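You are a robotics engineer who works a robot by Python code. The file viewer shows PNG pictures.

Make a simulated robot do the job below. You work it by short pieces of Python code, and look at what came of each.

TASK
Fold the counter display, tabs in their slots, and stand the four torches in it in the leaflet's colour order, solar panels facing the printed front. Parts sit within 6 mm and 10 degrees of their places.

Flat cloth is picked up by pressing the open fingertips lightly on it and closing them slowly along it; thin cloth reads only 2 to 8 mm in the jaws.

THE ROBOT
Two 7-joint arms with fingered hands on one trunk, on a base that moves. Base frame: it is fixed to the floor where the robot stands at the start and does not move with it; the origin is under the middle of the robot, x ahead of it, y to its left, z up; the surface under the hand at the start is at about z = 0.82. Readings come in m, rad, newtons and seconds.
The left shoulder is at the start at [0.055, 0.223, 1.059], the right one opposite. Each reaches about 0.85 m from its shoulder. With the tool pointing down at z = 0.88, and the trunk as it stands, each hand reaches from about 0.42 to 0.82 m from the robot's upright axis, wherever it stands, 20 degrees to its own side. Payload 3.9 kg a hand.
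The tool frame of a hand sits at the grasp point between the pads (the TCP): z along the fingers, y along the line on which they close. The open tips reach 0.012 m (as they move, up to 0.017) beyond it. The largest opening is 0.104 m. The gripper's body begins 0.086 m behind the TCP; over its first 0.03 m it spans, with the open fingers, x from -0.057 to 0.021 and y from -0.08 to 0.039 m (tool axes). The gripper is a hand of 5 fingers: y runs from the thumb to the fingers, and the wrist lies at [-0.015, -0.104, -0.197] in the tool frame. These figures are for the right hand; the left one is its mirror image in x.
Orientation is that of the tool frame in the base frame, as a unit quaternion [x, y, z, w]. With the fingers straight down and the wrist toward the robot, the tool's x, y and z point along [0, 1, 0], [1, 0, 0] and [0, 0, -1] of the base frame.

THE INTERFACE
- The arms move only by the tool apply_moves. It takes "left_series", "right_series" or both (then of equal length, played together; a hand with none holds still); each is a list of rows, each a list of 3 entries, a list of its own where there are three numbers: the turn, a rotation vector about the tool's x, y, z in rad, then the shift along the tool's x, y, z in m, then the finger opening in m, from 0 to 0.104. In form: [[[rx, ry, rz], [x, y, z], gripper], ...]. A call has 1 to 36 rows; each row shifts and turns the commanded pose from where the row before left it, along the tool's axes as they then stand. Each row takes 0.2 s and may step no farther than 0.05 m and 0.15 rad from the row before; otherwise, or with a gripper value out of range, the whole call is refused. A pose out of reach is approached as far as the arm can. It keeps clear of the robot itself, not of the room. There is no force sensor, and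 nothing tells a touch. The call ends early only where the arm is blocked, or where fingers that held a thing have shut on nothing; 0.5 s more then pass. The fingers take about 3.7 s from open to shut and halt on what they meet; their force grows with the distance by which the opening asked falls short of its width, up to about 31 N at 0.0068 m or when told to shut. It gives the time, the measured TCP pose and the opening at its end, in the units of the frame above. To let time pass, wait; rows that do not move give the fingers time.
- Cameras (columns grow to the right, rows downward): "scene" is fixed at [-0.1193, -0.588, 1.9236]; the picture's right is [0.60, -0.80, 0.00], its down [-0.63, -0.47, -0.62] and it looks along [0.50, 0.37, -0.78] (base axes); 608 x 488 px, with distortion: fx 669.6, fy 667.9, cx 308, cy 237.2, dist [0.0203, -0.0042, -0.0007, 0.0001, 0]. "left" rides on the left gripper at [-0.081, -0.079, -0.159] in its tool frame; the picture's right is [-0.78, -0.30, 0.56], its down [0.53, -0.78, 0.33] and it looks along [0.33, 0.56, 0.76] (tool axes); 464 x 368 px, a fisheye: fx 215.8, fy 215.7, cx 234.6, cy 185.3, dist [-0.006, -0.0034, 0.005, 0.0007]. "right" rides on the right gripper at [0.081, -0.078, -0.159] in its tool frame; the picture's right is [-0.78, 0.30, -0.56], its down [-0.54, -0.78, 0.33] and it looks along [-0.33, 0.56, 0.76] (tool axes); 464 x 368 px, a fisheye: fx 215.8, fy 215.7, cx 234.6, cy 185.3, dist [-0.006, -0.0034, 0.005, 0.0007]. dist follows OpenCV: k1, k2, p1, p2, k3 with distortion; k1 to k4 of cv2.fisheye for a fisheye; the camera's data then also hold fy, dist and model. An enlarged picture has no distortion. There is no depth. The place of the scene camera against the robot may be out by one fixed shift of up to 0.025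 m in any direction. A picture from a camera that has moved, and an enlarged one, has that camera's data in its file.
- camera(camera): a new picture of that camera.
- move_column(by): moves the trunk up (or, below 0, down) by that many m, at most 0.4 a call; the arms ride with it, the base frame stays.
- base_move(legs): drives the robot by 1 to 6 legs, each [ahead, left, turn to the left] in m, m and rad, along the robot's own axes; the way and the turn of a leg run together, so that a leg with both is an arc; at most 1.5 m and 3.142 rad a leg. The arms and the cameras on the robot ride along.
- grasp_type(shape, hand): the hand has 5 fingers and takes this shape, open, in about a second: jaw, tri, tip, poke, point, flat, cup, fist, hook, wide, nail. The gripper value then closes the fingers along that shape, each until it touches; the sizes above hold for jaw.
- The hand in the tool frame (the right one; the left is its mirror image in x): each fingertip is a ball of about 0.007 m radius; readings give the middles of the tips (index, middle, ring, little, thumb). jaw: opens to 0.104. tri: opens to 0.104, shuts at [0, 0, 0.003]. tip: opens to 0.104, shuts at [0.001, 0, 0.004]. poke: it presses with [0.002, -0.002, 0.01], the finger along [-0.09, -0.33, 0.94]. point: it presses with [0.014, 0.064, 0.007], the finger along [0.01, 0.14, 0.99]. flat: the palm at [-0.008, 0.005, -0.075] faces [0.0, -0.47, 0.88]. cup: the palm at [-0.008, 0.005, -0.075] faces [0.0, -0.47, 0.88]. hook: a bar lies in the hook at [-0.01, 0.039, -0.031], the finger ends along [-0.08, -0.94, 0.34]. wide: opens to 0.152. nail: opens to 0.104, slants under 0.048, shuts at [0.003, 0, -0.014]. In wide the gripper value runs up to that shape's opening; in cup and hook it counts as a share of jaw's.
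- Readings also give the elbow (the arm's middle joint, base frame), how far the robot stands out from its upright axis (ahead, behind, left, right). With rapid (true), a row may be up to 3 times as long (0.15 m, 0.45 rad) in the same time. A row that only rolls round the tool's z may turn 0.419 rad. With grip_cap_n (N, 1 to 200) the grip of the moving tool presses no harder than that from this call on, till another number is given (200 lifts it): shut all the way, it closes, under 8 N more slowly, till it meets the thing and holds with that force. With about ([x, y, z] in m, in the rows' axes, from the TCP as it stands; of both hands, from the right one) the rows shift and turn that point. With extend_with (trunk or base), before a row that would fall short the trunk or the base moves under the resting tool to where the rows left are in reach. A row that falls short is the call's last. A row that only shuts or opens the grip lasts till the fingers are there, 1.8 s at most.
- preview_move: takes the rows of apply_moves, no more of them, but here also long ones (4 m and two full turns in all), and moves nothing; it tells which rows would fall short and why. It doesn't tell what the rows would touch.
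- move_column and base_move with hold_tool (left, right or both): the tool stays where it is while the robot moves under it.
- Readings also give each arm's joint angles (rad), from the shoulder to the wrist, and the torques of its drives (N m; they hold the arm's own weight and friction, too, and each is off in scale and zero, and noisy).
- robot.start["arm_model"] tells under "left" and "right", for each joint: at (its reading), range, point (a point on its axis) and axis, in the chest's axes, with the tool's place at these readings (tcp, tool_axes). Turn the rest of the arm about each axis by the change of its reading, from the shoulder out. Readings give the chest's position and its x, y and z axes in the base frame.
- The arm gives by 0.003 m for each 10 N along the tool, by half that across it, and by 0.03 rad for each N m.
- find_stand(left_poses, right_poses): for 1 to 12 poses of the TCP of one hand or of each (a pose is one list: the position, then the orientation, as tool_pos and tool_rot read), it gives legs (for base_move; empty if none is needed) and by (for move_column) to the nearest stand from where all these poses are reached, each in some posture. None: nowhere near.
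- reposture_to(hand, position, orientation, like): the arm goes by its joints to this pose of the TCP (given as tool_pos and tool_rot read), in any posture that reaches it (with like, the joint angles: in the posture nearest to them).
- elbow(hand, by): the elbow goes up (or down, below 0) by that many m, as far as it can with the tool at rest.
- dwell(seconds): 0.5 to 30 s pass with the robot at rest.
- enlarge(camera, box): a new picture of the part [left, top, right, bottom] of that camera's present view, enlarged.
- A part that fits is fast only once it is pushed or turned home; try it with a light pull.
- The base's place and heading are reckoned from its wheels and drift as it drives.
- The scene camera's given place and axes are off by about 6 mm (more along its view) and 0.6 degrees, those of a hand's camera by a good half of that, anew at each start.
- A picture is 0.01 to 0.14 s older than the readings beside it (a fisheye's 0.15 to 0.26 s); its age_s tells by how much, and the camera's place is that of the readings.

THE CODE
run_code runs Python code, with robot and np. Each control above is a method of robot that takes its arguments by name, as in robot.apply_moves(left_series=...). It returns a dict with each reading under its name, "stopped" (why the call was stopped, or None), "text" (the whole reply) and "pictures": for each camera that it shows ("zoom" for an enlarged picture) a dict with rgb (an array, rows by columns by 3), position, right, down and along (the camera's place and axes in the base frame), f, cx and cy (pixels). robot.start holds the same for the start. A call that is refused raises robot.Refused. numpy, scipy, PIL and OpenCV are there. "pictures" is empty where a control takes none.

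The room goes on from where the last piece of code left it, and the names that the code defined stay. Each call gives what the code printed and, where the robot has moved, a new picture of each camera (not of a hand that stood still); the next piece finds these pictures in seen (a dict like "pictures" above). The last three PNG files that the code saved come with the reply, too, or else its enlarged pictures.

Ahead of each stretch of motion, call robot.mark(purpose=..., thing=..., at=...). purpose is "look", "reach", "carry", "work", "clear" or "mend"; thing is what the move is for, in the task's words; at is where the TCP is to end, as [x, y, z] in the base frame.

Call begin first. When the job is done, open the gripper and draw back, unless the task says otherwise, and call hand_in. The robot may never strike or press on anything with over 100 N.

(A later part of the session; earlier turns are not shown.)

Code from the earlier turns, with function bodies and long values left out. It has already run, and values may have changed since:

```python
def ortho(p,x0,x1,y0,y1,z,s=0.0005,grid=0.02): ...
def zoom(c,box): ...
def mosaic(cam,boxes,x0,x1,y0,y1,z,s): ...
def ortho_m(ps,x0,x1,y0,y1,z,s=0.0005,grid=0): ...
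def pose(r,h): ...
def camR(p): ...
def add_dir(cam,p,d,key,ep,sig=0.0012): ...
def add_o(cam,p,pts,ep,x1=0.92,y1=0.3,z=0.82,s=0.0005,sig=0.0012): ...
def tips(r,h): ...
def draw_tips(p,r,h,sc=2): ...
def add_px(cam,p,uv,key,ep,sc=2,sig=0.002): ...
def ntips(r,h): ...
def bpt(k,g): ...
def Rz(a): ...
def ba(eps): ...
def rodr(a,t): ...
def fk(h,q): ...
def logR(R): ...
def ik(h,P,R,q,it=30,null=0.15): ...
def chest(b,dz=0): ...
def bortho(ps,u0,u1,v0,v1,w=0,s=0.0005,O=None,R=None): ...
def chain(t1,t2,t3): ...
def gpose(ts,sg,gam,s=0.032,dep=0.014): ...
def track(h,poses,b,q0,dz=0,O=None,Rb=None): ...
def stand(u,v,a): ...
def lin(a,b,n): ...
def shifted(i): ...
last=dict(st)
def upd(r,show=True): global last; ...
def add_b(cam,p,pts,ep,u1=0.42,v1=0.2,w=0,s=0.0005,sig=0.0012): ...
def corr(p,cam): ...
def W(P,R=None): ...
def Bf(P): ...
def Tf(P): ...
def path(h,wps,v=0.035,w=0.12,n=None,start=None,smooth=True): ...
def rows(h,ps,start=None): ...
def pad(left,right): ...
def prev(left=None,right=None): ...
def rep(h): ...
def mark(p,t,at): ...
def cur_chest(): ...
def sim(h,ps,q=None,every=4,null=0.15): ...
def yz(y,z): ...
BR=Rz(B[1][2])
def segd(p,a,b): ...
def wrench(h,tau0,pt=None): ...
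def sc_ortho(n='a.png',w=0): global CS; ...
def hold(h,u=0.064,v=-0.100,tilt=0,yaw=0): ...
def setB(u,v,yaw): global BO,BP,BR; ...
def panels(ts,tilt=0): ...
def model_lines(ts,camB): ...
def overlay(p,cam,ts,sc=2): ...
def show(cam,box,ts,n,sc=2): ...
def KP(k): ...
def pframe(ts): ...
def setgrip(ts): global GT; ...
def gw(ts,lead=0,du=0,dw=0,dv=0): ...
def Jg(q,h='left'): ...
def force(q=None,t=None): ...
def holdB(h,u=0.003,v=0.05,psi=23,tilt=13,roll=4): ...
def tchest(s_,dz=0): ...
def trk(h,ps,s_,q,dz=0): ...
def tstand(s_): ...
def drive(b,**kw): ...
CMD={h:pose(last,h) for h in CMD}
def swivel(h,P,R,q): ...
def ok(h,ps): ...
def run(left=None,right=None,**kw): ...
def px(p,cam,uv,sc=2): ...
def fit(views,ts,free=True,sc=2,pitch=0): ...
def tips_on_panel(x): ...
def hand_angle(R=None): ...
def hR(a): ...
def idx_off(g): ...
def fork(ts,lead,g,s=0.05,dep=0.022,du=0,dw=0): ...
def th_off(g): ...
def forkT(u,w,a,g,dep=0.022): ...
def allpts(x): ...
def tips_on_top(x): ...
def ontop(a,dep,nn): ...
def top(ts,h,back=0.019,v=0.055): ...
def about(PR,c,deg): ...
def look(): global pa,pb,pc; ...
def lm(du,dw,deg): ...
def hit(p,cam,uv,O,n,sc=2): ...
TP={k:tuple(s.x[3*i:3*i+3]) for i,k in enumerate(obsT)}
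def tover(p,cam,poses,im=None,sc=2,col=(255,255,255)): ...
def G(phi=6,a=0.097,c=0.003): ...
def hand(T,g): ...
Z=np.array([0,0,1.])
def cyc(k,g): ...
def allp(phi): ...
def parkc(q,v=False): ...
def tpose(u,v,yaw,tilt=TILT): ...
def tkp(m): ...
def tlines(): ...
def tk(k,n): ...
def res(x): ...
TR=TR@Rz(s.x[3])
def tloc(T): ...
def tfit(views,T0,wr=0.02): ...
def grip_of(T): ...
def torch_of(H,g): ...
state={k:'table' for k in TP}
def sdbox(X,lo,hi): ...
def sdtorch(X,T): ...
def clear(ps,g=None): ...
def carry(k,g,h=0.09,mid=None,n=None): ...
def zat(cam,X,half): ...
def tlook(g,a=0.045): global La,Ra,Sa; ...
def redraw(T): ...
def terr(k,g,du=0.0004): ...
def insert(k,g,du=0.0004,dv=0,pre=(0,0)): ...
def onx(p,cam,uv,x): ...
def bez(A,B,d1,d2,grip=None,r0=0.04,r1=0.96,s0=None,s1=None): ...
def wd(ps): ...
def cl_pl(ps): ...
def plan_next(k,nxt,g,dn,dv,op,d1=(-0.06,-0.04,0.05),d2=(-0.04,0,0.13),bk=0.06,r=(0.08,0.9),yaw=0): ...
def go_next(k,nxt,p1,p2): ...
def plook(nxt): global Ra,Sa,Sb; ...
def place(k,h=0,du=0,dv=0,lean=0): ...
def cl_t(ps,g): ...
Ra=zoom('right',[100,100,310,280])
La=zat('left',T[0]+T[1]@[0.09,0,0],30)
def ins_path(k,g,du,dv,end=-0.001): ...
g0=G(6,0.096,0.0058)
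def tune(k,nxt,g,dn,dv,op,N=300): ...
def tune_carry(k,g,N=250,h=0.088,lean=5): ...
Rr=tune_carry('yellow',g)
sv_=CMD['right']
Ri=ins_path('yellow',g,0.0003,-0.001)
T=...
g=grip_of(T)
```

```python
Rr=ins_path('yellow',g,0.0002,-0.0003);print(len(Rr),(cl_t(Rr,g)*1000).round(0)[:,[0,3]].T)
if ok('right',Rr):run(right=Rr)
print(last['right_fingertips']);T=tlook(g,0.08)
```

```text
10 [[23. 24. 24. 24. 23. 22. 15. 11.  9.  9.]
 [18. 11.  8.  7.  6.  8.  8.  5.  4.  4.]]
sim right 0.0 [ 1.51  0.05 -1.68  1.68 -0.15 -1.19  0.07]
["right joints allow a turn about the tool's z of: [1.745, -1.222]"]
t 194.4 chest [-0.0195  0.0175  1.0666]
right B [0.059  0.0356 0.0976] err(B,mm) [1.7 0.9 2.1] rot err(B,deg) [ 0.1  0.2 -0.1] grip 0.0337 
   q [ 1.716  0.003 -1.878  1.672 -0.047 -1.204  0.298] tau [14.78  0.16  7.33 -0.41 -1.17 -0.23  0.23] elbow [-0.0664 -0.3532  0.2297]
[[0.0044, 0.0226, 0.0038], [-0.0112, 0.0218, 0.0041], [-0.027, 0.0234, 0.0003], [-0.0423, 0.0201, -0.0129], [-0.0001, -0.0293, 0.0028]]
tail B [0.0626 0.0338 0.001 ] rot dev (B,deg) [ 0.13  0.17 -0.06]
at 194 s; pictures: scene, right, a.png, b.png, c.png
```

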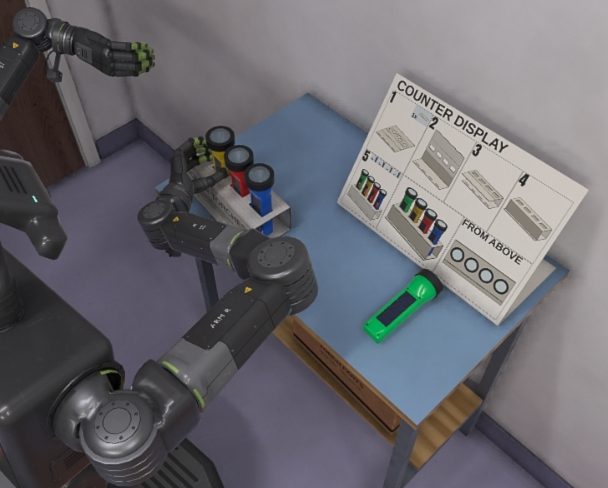

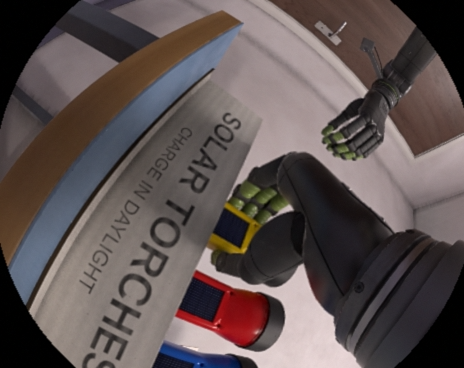

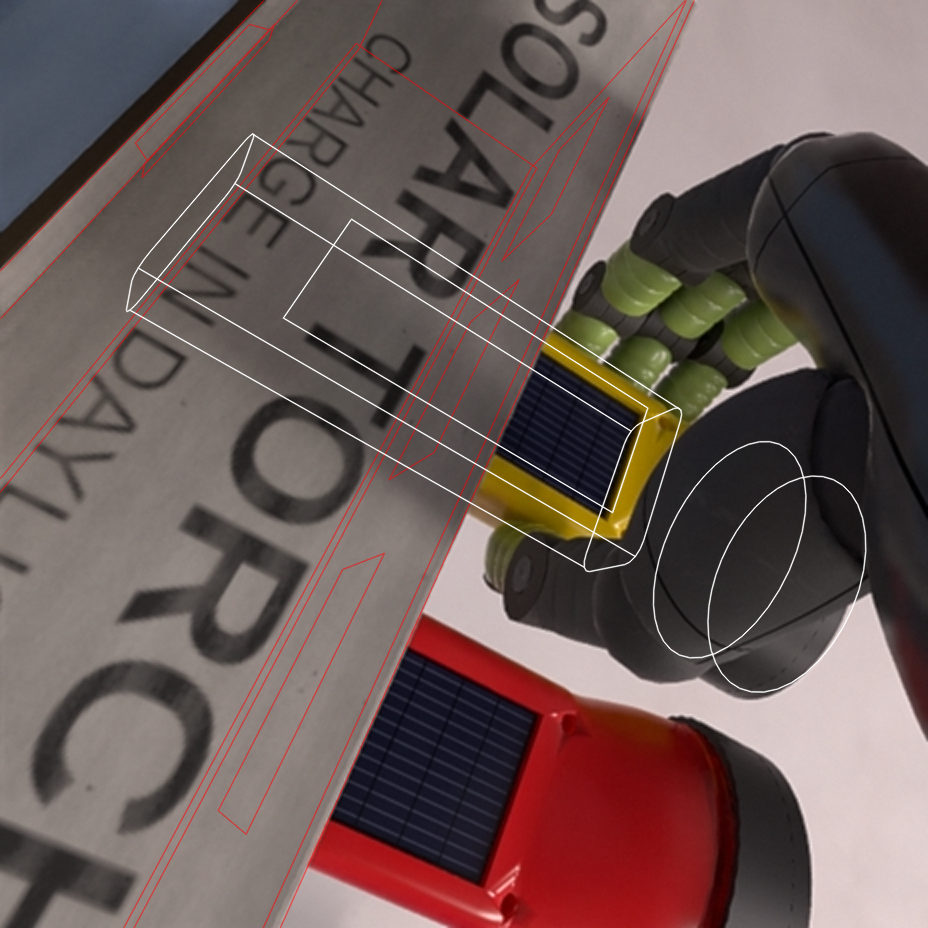

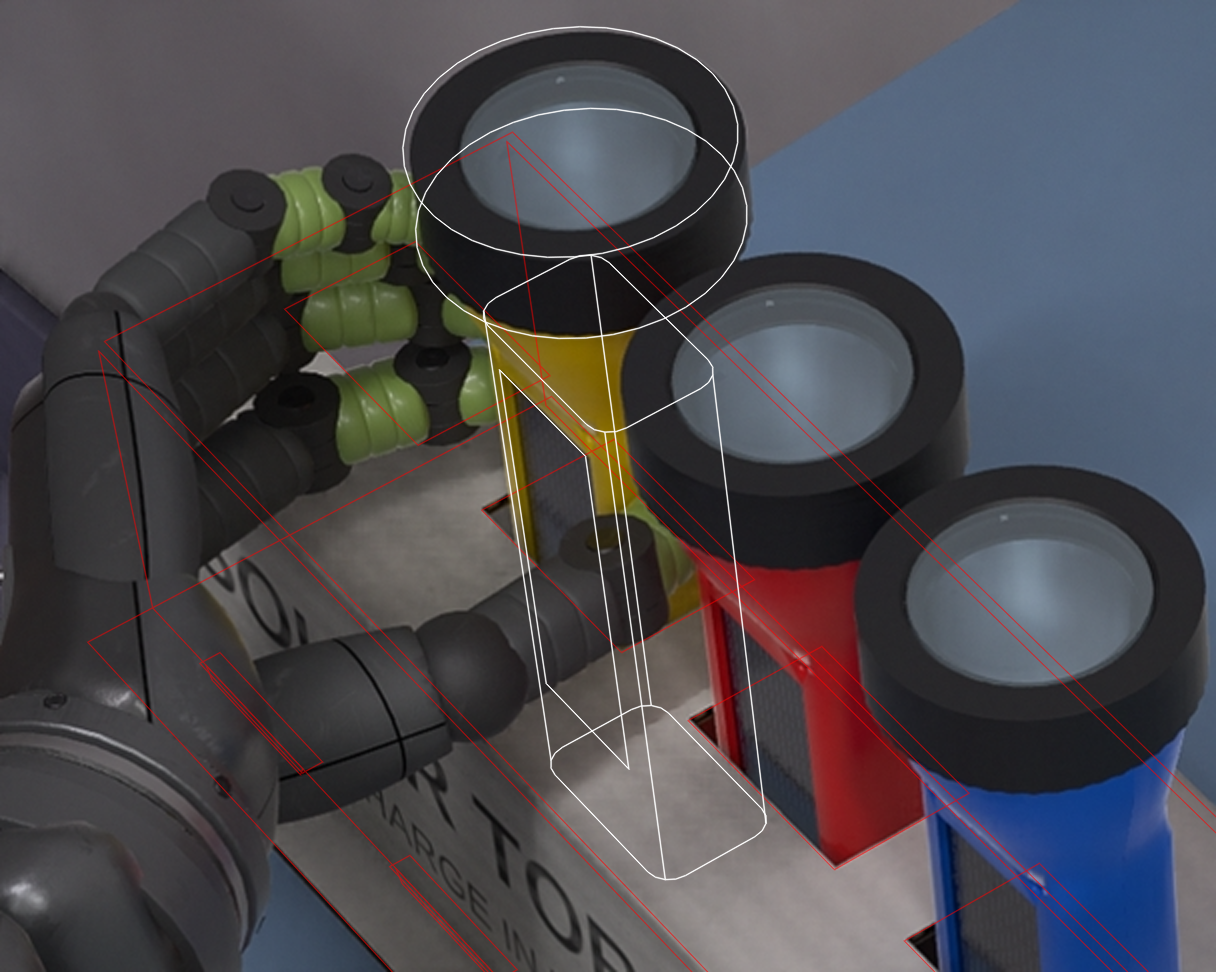

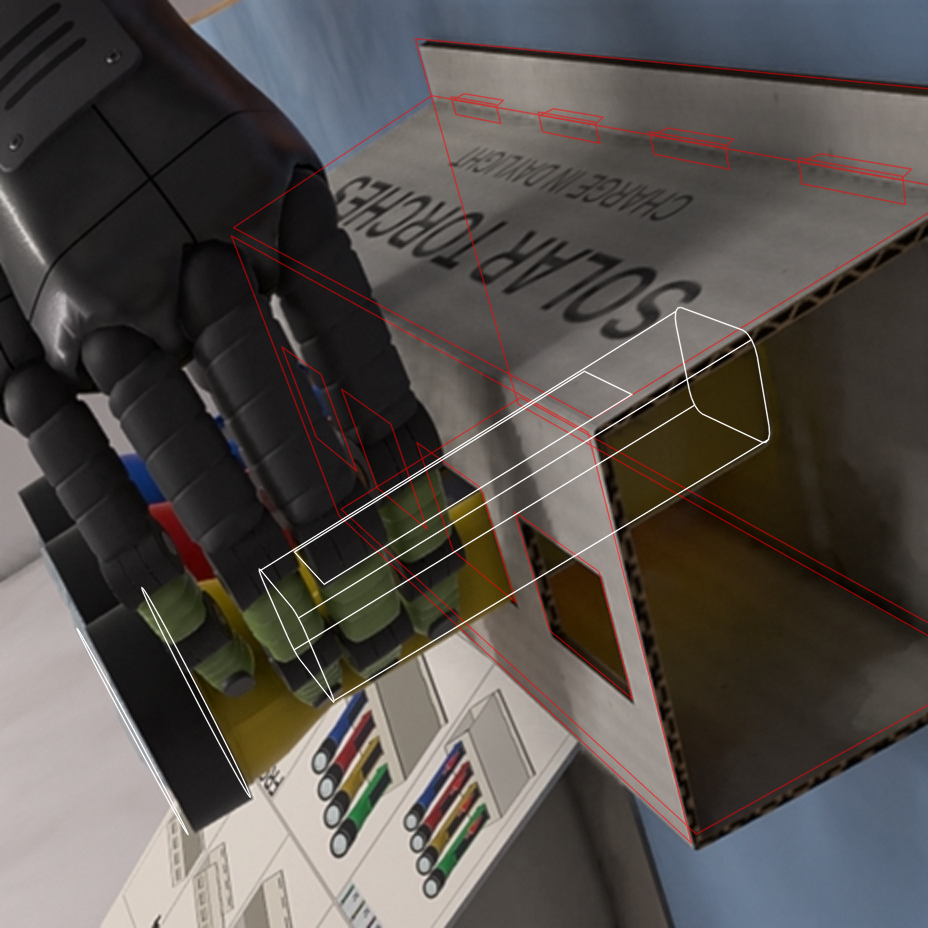

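```python
state['yellow']='placed'
def plan_next(k,nxt,g,dn,dv,op,d1,d2,bk,r,yaw,du=0.0):
    D=hand(place(k,dn,du,dv),g);Bk=(D[0]+BR@[-bk,0,0.004],D[1])
    p1=[(*D,0.0),(*D,op)]
    gp=hand(tpose(*TP[nxt]),g0);U_=(gp[0]+0.035*Z,gp[1])
    b=bez(Bk,U_,list(d1),list(d2),0.062,*r)
    b=[(a[0],Rz(np.radians(yaw)*np.sin(np.pi*((i+1)/40)**0.6))@a[1],*a[2:]) for i,a in enumerate(b)]
    p2=path('right',[(*Bk,op,0.02)]+b+[(*gp,0.062,0.018)],w=0.125,start=D)
    return p1,[(a[0],a[1],op if i<3 else 0.062) for i,a in enumerate(p2)]
p1,p2=tune('yellow','green',g,-0.0022,-0.0002,0.048)
clear(p2);sim('right',p1+p2,null=0.0,every=3);print(wd(p2).round(3))
```

```text
(-0.013253462245578489, np.float64(0.3296459100778893), np.float64(0.022547772149884345), 22, 0.05375646307109985, (-0.05109942012172938, -0.10362795823602011, 0.1883316285732398), (0.007781514281265445, -0.0513188604317543, 0.18380001949263447), (0.0364579494546184, 0.8843177446774498), 1.0692449115697933)
0 [0.026 0.038 0.095] {'hand': [('red', 2), ('yellow', 8), ('box', 8)]}
1 [0.006 0.04  0.096] {'hand': [('box', 9), ('red', 9), ('yellow', 12)]}
2 [-0.013  0.041  0.098] {'hand': [('box', 10), ('red', 28), ('yellow', 29)]}
3 [-0.024  0.028  0.12 ] {'hand': [('yellow', 26), ('red', 29), ('box', 33)]}
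4 [-0.028  0.002  0.148] {'hand': [('yellow', 24), ('red', 24), ('blue', 43)]}
5 [-0.028 -0.029  0.171] {'hand': [('blue', 24), ('yellow', 27), ('red', 28)]}
6 [-0.025 -0.063  0.19 ] {'hand': [('red', 23), ('blue', 25), ('yellow', 49)]}
7 [-0.019 -0.099  0.203] {'hand': [('blue', 26), ('red', 28), ('yellow', 77)]}
8 [-0.011 -0.136  0.213] {'hand': [('blue', 26), ('red', 51), ('yellow', 109)]}
9 [-0.002 -0.173  0.218] {'hand': [('blue', 34), ('red', 81), ('box', 129)]}
10 [ 0.008 -0.21   0.22 ] {'hand': [('blue', 55), ('red', 114), ('box', 136)]}
11 [ 0.02  -0.247  0.219] {'hand': [('blue', 85), ('red', 146), ('box', 149)]}
12 [ 0.032 -0.284  0.215] {'hand': [('blue', 117), ('box', 166), ('leaf', 174)]}
13 [ 0.044 -0.319  0.206] {'hand': [('blue', 146), ('leaf', 155), ('green', 174)]}
14 [ 0.057 -0.354  0.193] {'hand': [('leaf', 135), ('green', 154), ('blue', 175)]}
15 [ 0.07  -0.385  0.175] {'hand': [('leaf', 114), ('green', 130), ('table', 165)]}
16 [ 0.082 -0.412  0.149] {'hand': [('leaf', 93), ('green', 102), ('table', 141)]}
17 [ 0.09  -0.429  0.116] {'hand': [('green', 64), ('leaf', 73), ('table', 108)]}
18 [ 0.094 -0.431  0.077] {'hand': [('green', 28), ('leaf', 59), ('table', 69)]}
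19 [ 0.094 -0.428  0.051] {'hand': [('green', 11), ('table', 43), ('leaf', 51)]}
20 [ 0.094 -0.428  0.033] {'hand': [('green', 4), ('table', 25), ('leaf', 46)]}
21 [ 0.094 -0.428  0.025] {'hand': [('green', 2), ('table', 18), ('leaf', 44)]}
0 [ 1.71  0.   -1.89  1.67 -0.06 -1.21  0.3 ] 0.0 elbow [-0.13 -0.33  0.23] wrist [-0.17 -0.05  0.13]
3 [ 1.71 -0.02 -1.88  1.74 -0.05 -1.3   0.29] 0.0 elbow [-0.13 -0.33  0.23] wrist [-0.2  -0.05  0.13]
6 [ 1.81  0.1  -1.77  2.    0.12 -1.39  0.23] 0.0 elbow [-0.12 -0.36  0.26] wrist [-0.23 -0.09  0.2 ]
9 [ 1.96  0.48 -1.56  2.18  0.64 -1.18  0.1 ] 0.0 elbow [-0.15 -0.49  0.31] wrist [-0.2  -0.19  0.31]
12 [ 2.05  0.84 -1.5   2.05  1.33 -0.97 -0.34] 0.0 elbow [-0.2  -0.59  0.32] wrist [-0.12 -0.3   0.37]
15 [ 2.    0.96 -1.47  1.67  1.9  -1.15 -0.84] 0.0 elbow [-0.23 -0.62  0.3 ] wrist [-0.03 -0.42  0.39]
18 [ 1.89  0.88 -1.5   1.13  2.14 -1.47 -1.17] 0.0 elbow [-0.2  -0.6   0.28] wrist [ 0.08 -0.52  0.35]
21 [ 1.72  0.84 -1.53  0.99  2.17 -1.42 -1.32] 0.0 elbow [-0.19 -0.59  0.24] wrist [ 0.1  -0.53  0.25]
23 [ 1.67  0.84 -1.53  0.99  2.17 -1.38 -1.34] 0.0 elbow [-0.19 -0.59  0.23] wrist [ 0.1  -0.53  0.22]
[0.448 0.438 0.428 0.405 0.377 0.353 0.337 0.33  0.332 0.344 0.363 0.389
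 0.419 0.452 0.487 0.522 0.553 0.574 0.575 0.573 0.573 0.573]
at 194 s; pictures: none, as the robot has not moved
```

```python
if go_next('yellow','green',p1,p2):
    state['green']='hand';Rr=tune_carry('green',g0,N=120);state['green']='table'
    sv_=CMD['right'];CMD['right']=Rr[-1][:2];Ri=ins_path('green',g0,0,0);CMD['right']=sv_
    q=sim('right',Rr+Ri,null=0.0,every=3)
    e=pose(last,'right')[0]-CMD['right'][0]
    if np.linalg.norm(e)<0.004 and q[1]>-0.27: run(right=[(*CMD['right'],0.0)],grip_cap_n=15)
plook('green')
```

```text
["right joints allow a turn about the tool's z of: [1.745, -1.222]"]
t 196.2 chest [-0.0193  0.0176  1.0665]
right B [0.0586 0.0354 0.0956] err(B,mm) [1.6 0.6 1.3] rot err(B,deg) [0.1 0.3 0.1] grip 0.0473 
   q [ 1.71   0.002 -1.88   1.672 -0.052 -1.206  0.3  ] tau [15.1   0.2   7.37 -0.52 -1.17 -0.31  0.16] elbow [-0.0724 -0.3537  0.2296]
[[0.0065, 0.0315, 0.0032], [-0.0122, 0.0308, 0.0037], [-0.0279, 0.0317, 0.0013], [-0.0413, 0.0331, -0.0133], [-0.0005, -0.0318, 0.0032]]
sim right 0.0 [ 1.45  0.79 -1.05  0.99  1.85 -1.54 -1.27]
["right joints allow a turn about the tool's z of: [4.014, -0.698]"]
t 201.6 chest [-0.0201  0.0155  1.0658]
right B [ 0.1607 -0.4208  0.0266] err(B,mm) [1.8 1.7 1.1] rot err(B,deg) [0.3 0.4 0. ] grip 0.0619 
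   q [ 1.588  0.82  -1.34   0.988  2.046 -1.44  -1.299] tau [15.99  1.95  6.45  1.23  0.66  0.2   0.15] elbow [-0.1103 -0.6116  0.2126]
(np.float64(-0.01345361014028685), np.float64(0.5050018261884323), np.float64(0.014546389859713151), 24, [-0.027989364890058363, 0, 0.16061110442360182], array([-0.0753,  0.0629,  0.1681]), 0.4841065323006619, 0.9980766871116741)
0 [ 1.6   0.84 -1.34  1.01  2.04 -1.45 -1.28] 0.0 elbow [-0.19 -0.59  0.21] wrist [ 0.1  -0.53  0.23]
3 [ 1.73  0.82 -1.33  1.19  2.04 -1.47 -1.03] 0.0 elbow [-0.19 -0.59  0.25] wrist [ 0.08 -0.48  0.31]
6 [ 1.85  0.68 -1.33  1.28  2.03 -1.44 -0.76] 0.0 elbow [-0.17 -0.55  0.28] wrist [ 0.06 -0.38  0.37]
9 [ 1.94  0.45 -1.34  1.23  2.01 -1.39 -0.57] 0.0 elbow [-0.14 -0.48  0.31] wrist [ 0.04 -0.27  0.42]
12 [ 2.05  0.23 -1.4   1.27  1.8  -1.21 -0.41] 0.0 elbow [-0.14 -0.41  0.35] wrist [-0.02 -0.15  0.44]
15 [ 2.15  0.06 -1.53  1.35  1.49 -1.04 -0.22] 0.0 elbow [-0.15 -0.36  0.37] wrist [-0.09 -0.06  0.43]
18 [ 2.21 -0.1  -1.69  1.39  1.09 -0.95  0.03] 0.0 elbow [-0.17 -0.31  0.39] wrist [-0.15 -0.    0.38]
21 [ 2.17 -0.24 -1.88  1.41  0.62 -1.    0.29] 0.0 elbow [-0.18 -0.26  0.37] wrist [-0.17  0.03  0.28]
24 [ 2.09 -0.27 -2.    1.41  0.38 -1.05  0.41] 0.0 elbow [-0.17 -0.25  0.34] wrist [-0.16  0.03  0.22]
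27 [ 2.05 -0.28 -2.03  1.41  0.34 -1.07  0.44] 0.0 elbow [-0.17 -0.25  0.33] wrist [-0.16  0.03  0.2 ]
30 [ 1.96 -0.29 -2.08  1.41  0.22 -1.11  0.54] 0.0 elbow [-0.16 -0.25  0.3 ] wrist [-0.16  0.02  0.16]
33 [ 1.9  -0.28 -2.11  1.41  0.13 -1.14  0.62] 0.0 elbow [-0.16 -0.25  0.28] wrist [-0.17  0.01  0.13]
[[0.0059, 0.038, 0.0042], [-0.0106, 0.038, 0.0041], [-0.0274, 0.0391, -0.0002], [-0.0421, 0.0399, -0.0128], [-0.0002, -0.0389, 0.003]]
tips in torch frame [[ 0.0917  0.0397  0.0034]
 [ 0.1081  0.0397  0.0017]
 [ 0.1253  0.0408  0.0041]
 [ 0.1413  0.0415  0.015 ]
 [ 0.0979 -0.0372  0.0035]]
at 202 s; pictures: scene, right, a.png, b.png, c.png
```

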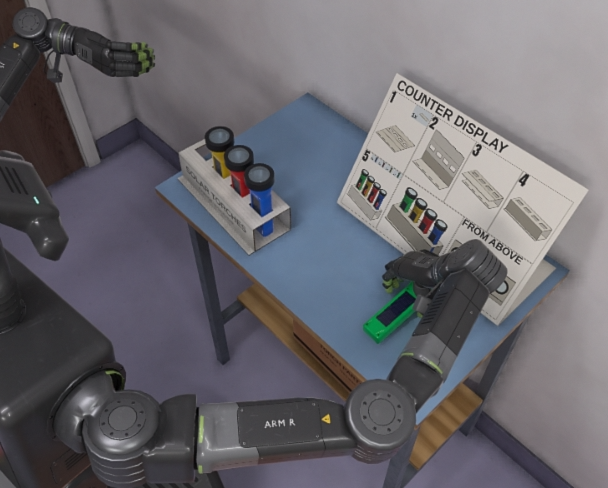

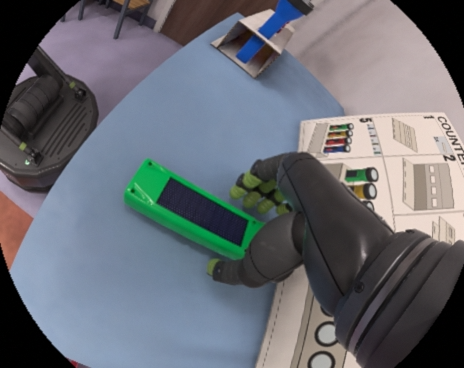

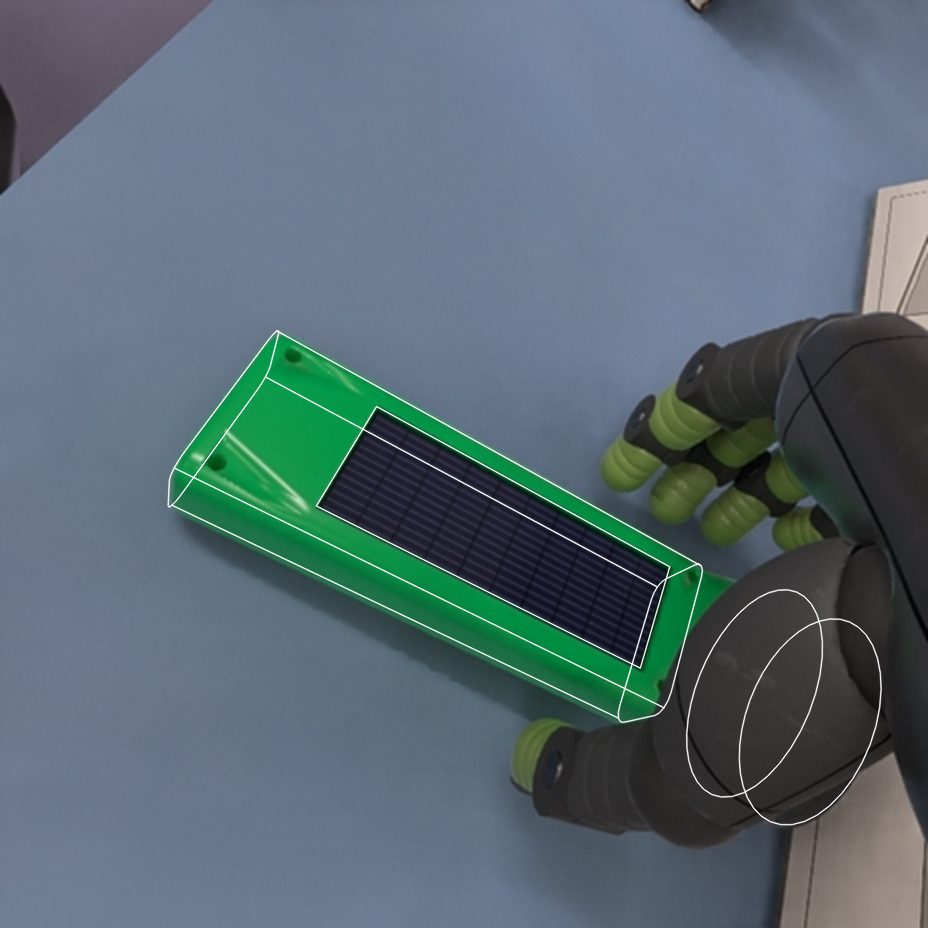

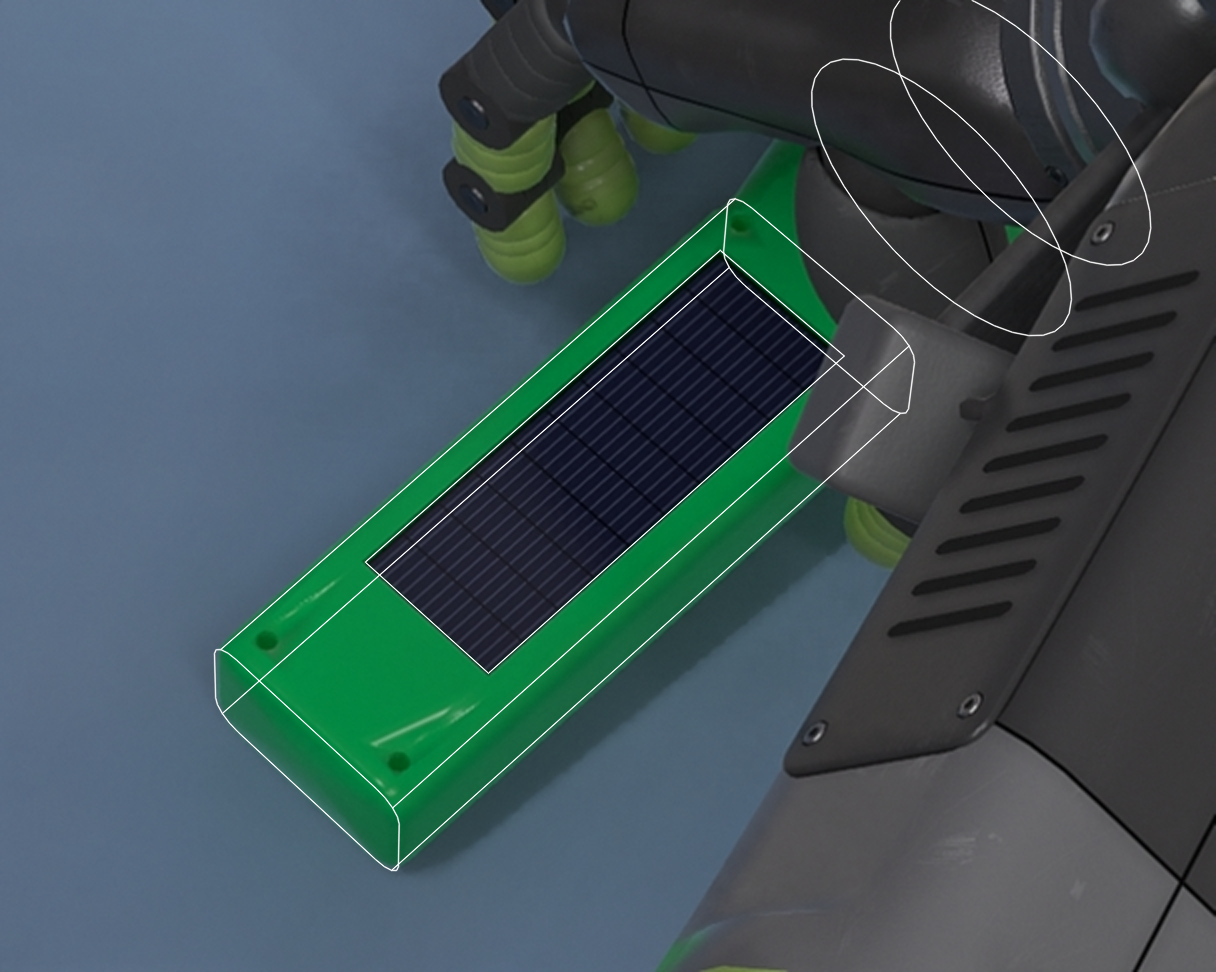

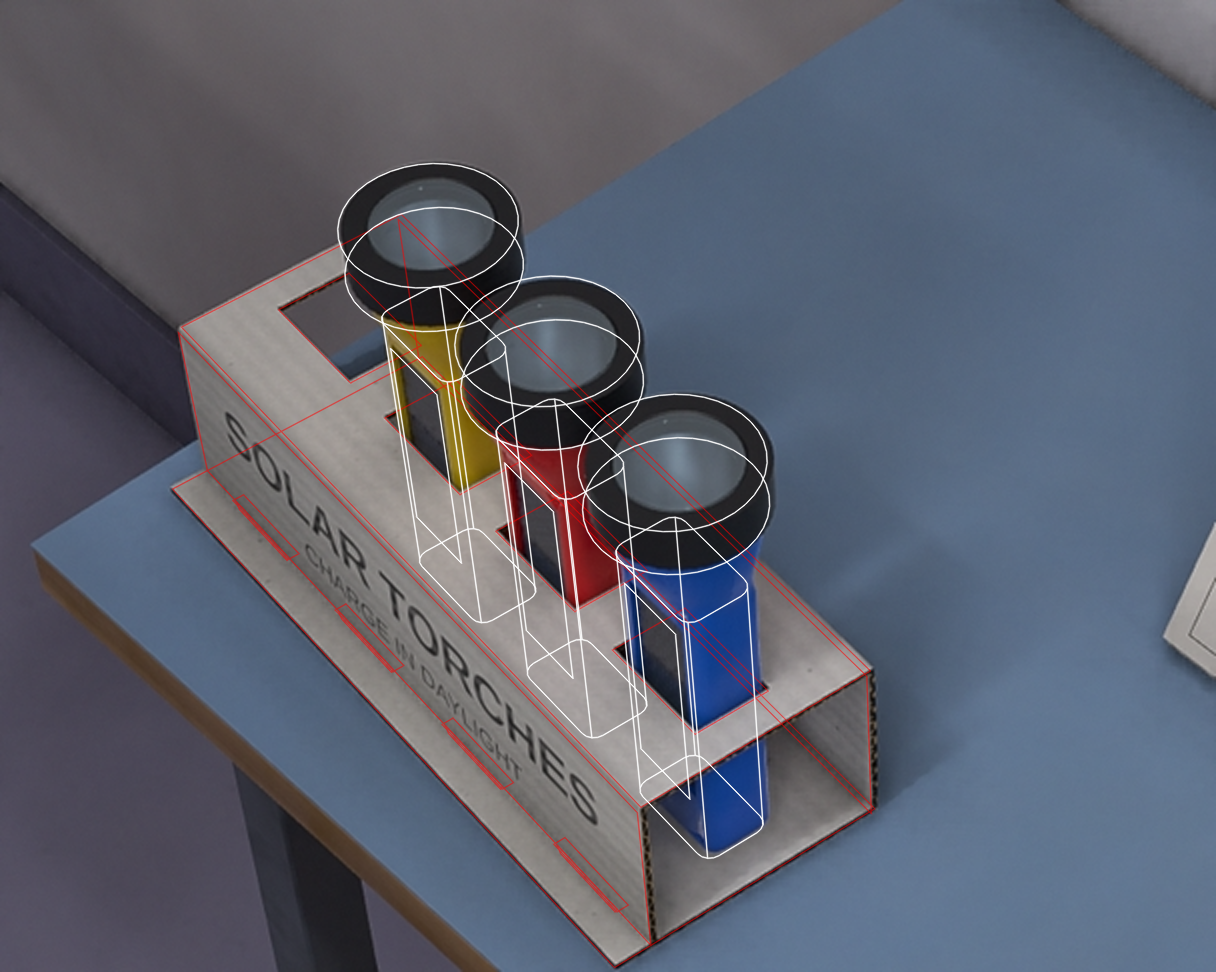

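```python
r=prev(right=Rr+Ri)
if 'every row is in reach' in r['text']:
    c=(CMD['right'][0]+TR@[-0.001,0,-0.0012],CMD['right'][1])
    run(right=[(*c,0.0),(*c,0.0)],grip_cap_n=15)
plook('green')
```

```text
preview 34 every row is in reach
right fingertips at the last pose, as now bent (base frame): [[0.584, 0.226, 0.913], [0.585, 0.225, 0.93], [0.583, 0.227, 0.947], [0.573, 0.231, 0.962], [0.563, 0.152, 0.919]]
["right joints allow a turn about the tool's z of: [4.014, -0.698]"]
t 202.4 chest [-0.0201  0.0155  1.0658]
right B [ 0.1604 -0.4209  0.0258] err(B,mm) [2.5 1.8 1.5] rot err(B,deg) [0.3 0.4 0. ] grip 0.0427 
   q [ 1.585  0.824 -1.34   0.993  2.046 -1.438 -1.297] tau [16.2   1.8   6.38  0.74  0.71  0.13  0.08] elbow [-0.1088 -0.6117  0.2093]
[[0.0063, 0.0277, 0.0044], [-0.0109, 0.0265, 0.0036], [-0.0283, 0.028, 0.0006], [-0.0423, 0.0262, -0.0123], [0.0007, -0.0308, 0.0029]]
tips in torch frame [[ 0.0909  0.0293  0.0024]
 [ 0.1081  0.0281  0.0013]
 [ 0.1257  0.0296  0.0024]
 [ 0.141   0.0277  0.0136]
 [ 0.0966 -0.0292  0.003 ]]
at 203 s; pictures: scene, right, a.png, b.png, c.png
```

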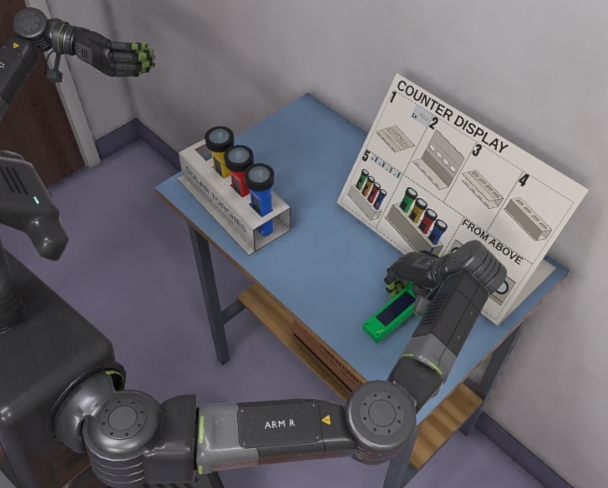

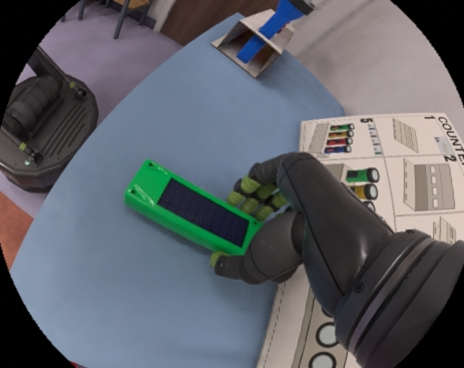

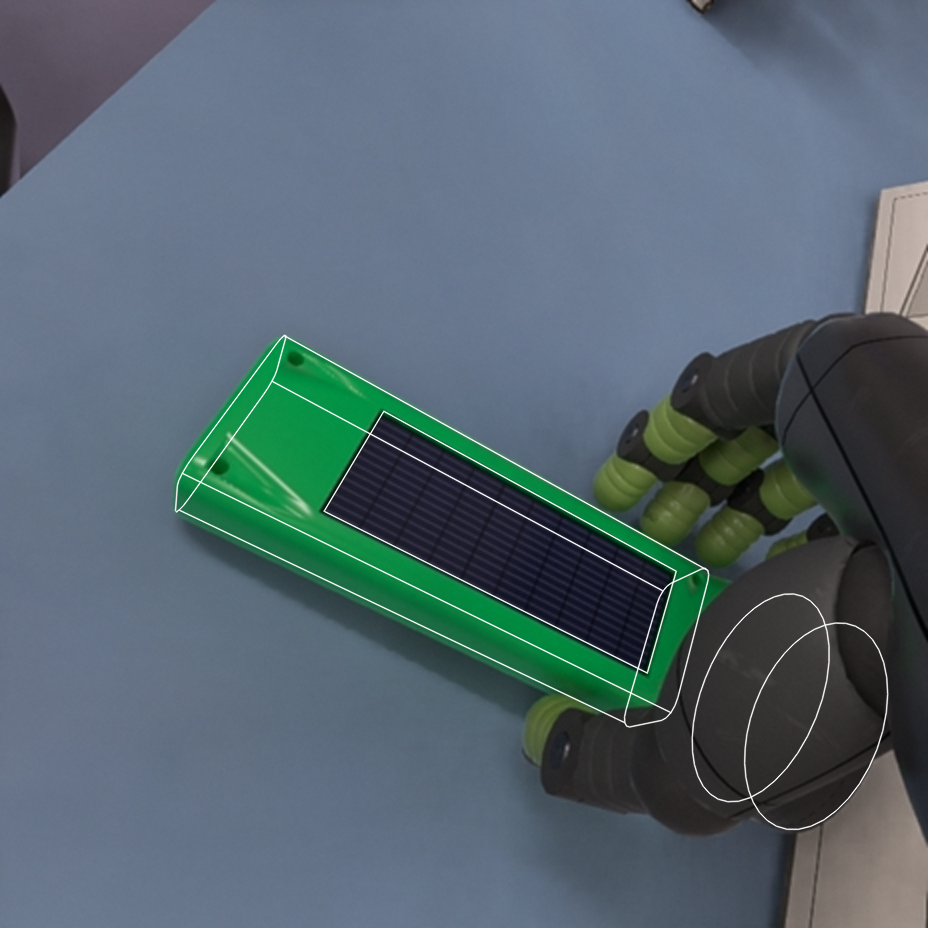

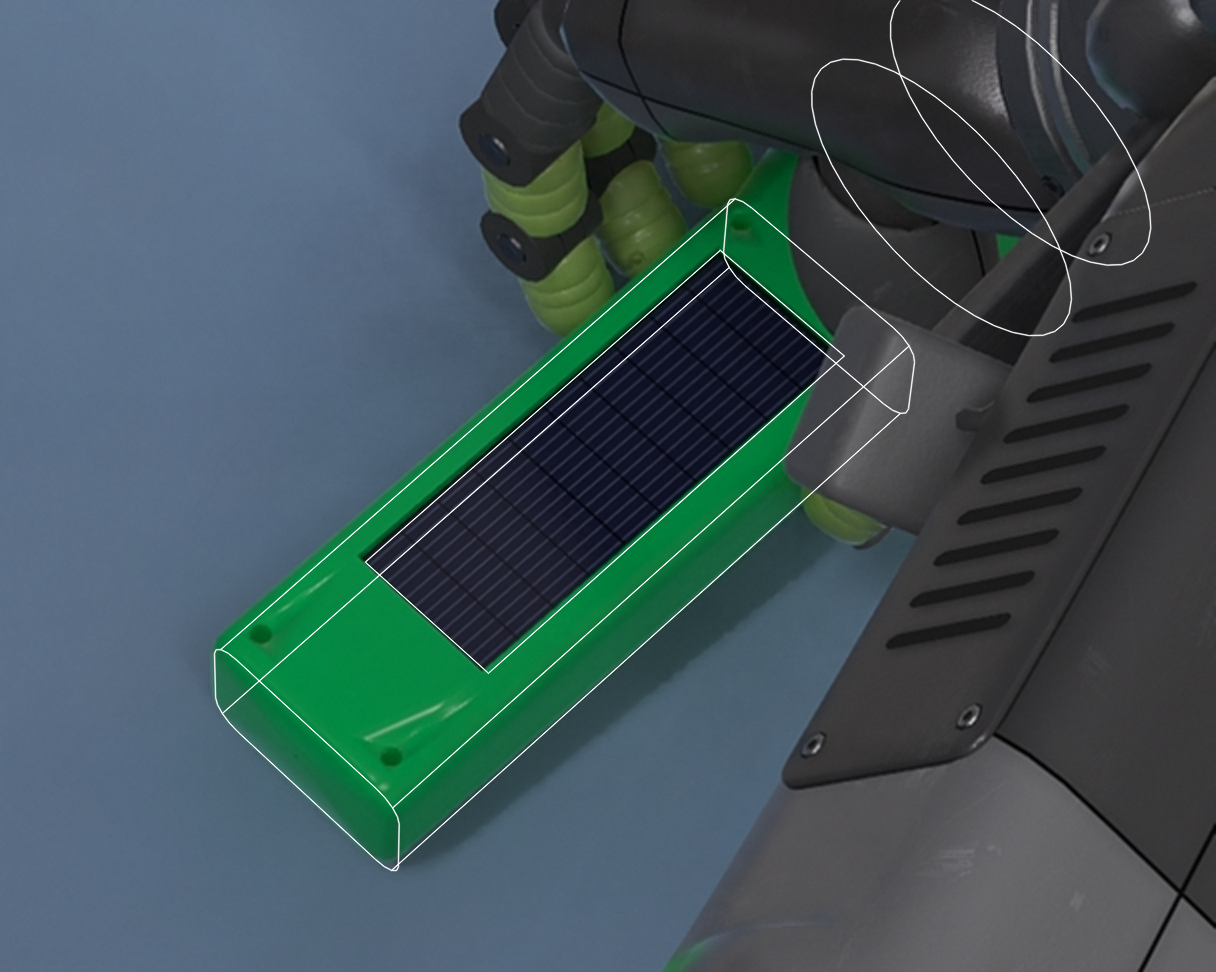

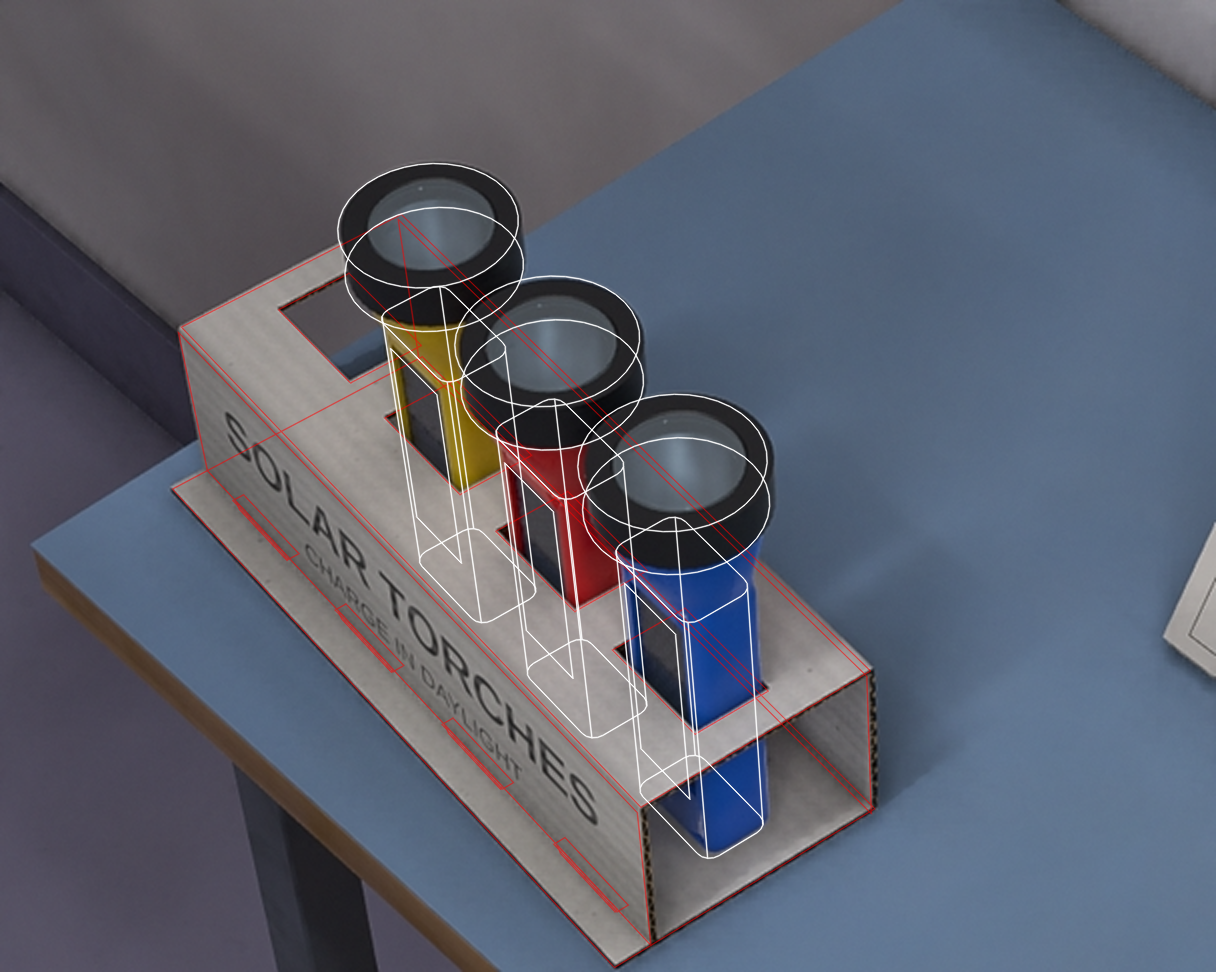

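```python
upd(robot.dwell(seconds=0.6),False);print(last['right_grip_width'])
plook('green')
```

```text
0.0339
[[0.0057, 0.0237, 0.005], [-0.0113, 0.0239, 0.0037], [-0.0276, 0.0243, -0.0004], [-0.0417, 0.022, -0.0122], [0.0007, -0.0283, 0.0027]]
tips in torch frame [[ 0.0915  0.0253  0.0017]
 [ 0.1085  0.0255  0.0011]
 [ 0.1252  0.026   0.0034]
 [ 0.1405  0.0237  0.0136]
 [ 0.0968 -0.0267  0.0032]]
at 203 s; pictures: scene, right, a.png, b.png, c.png
```

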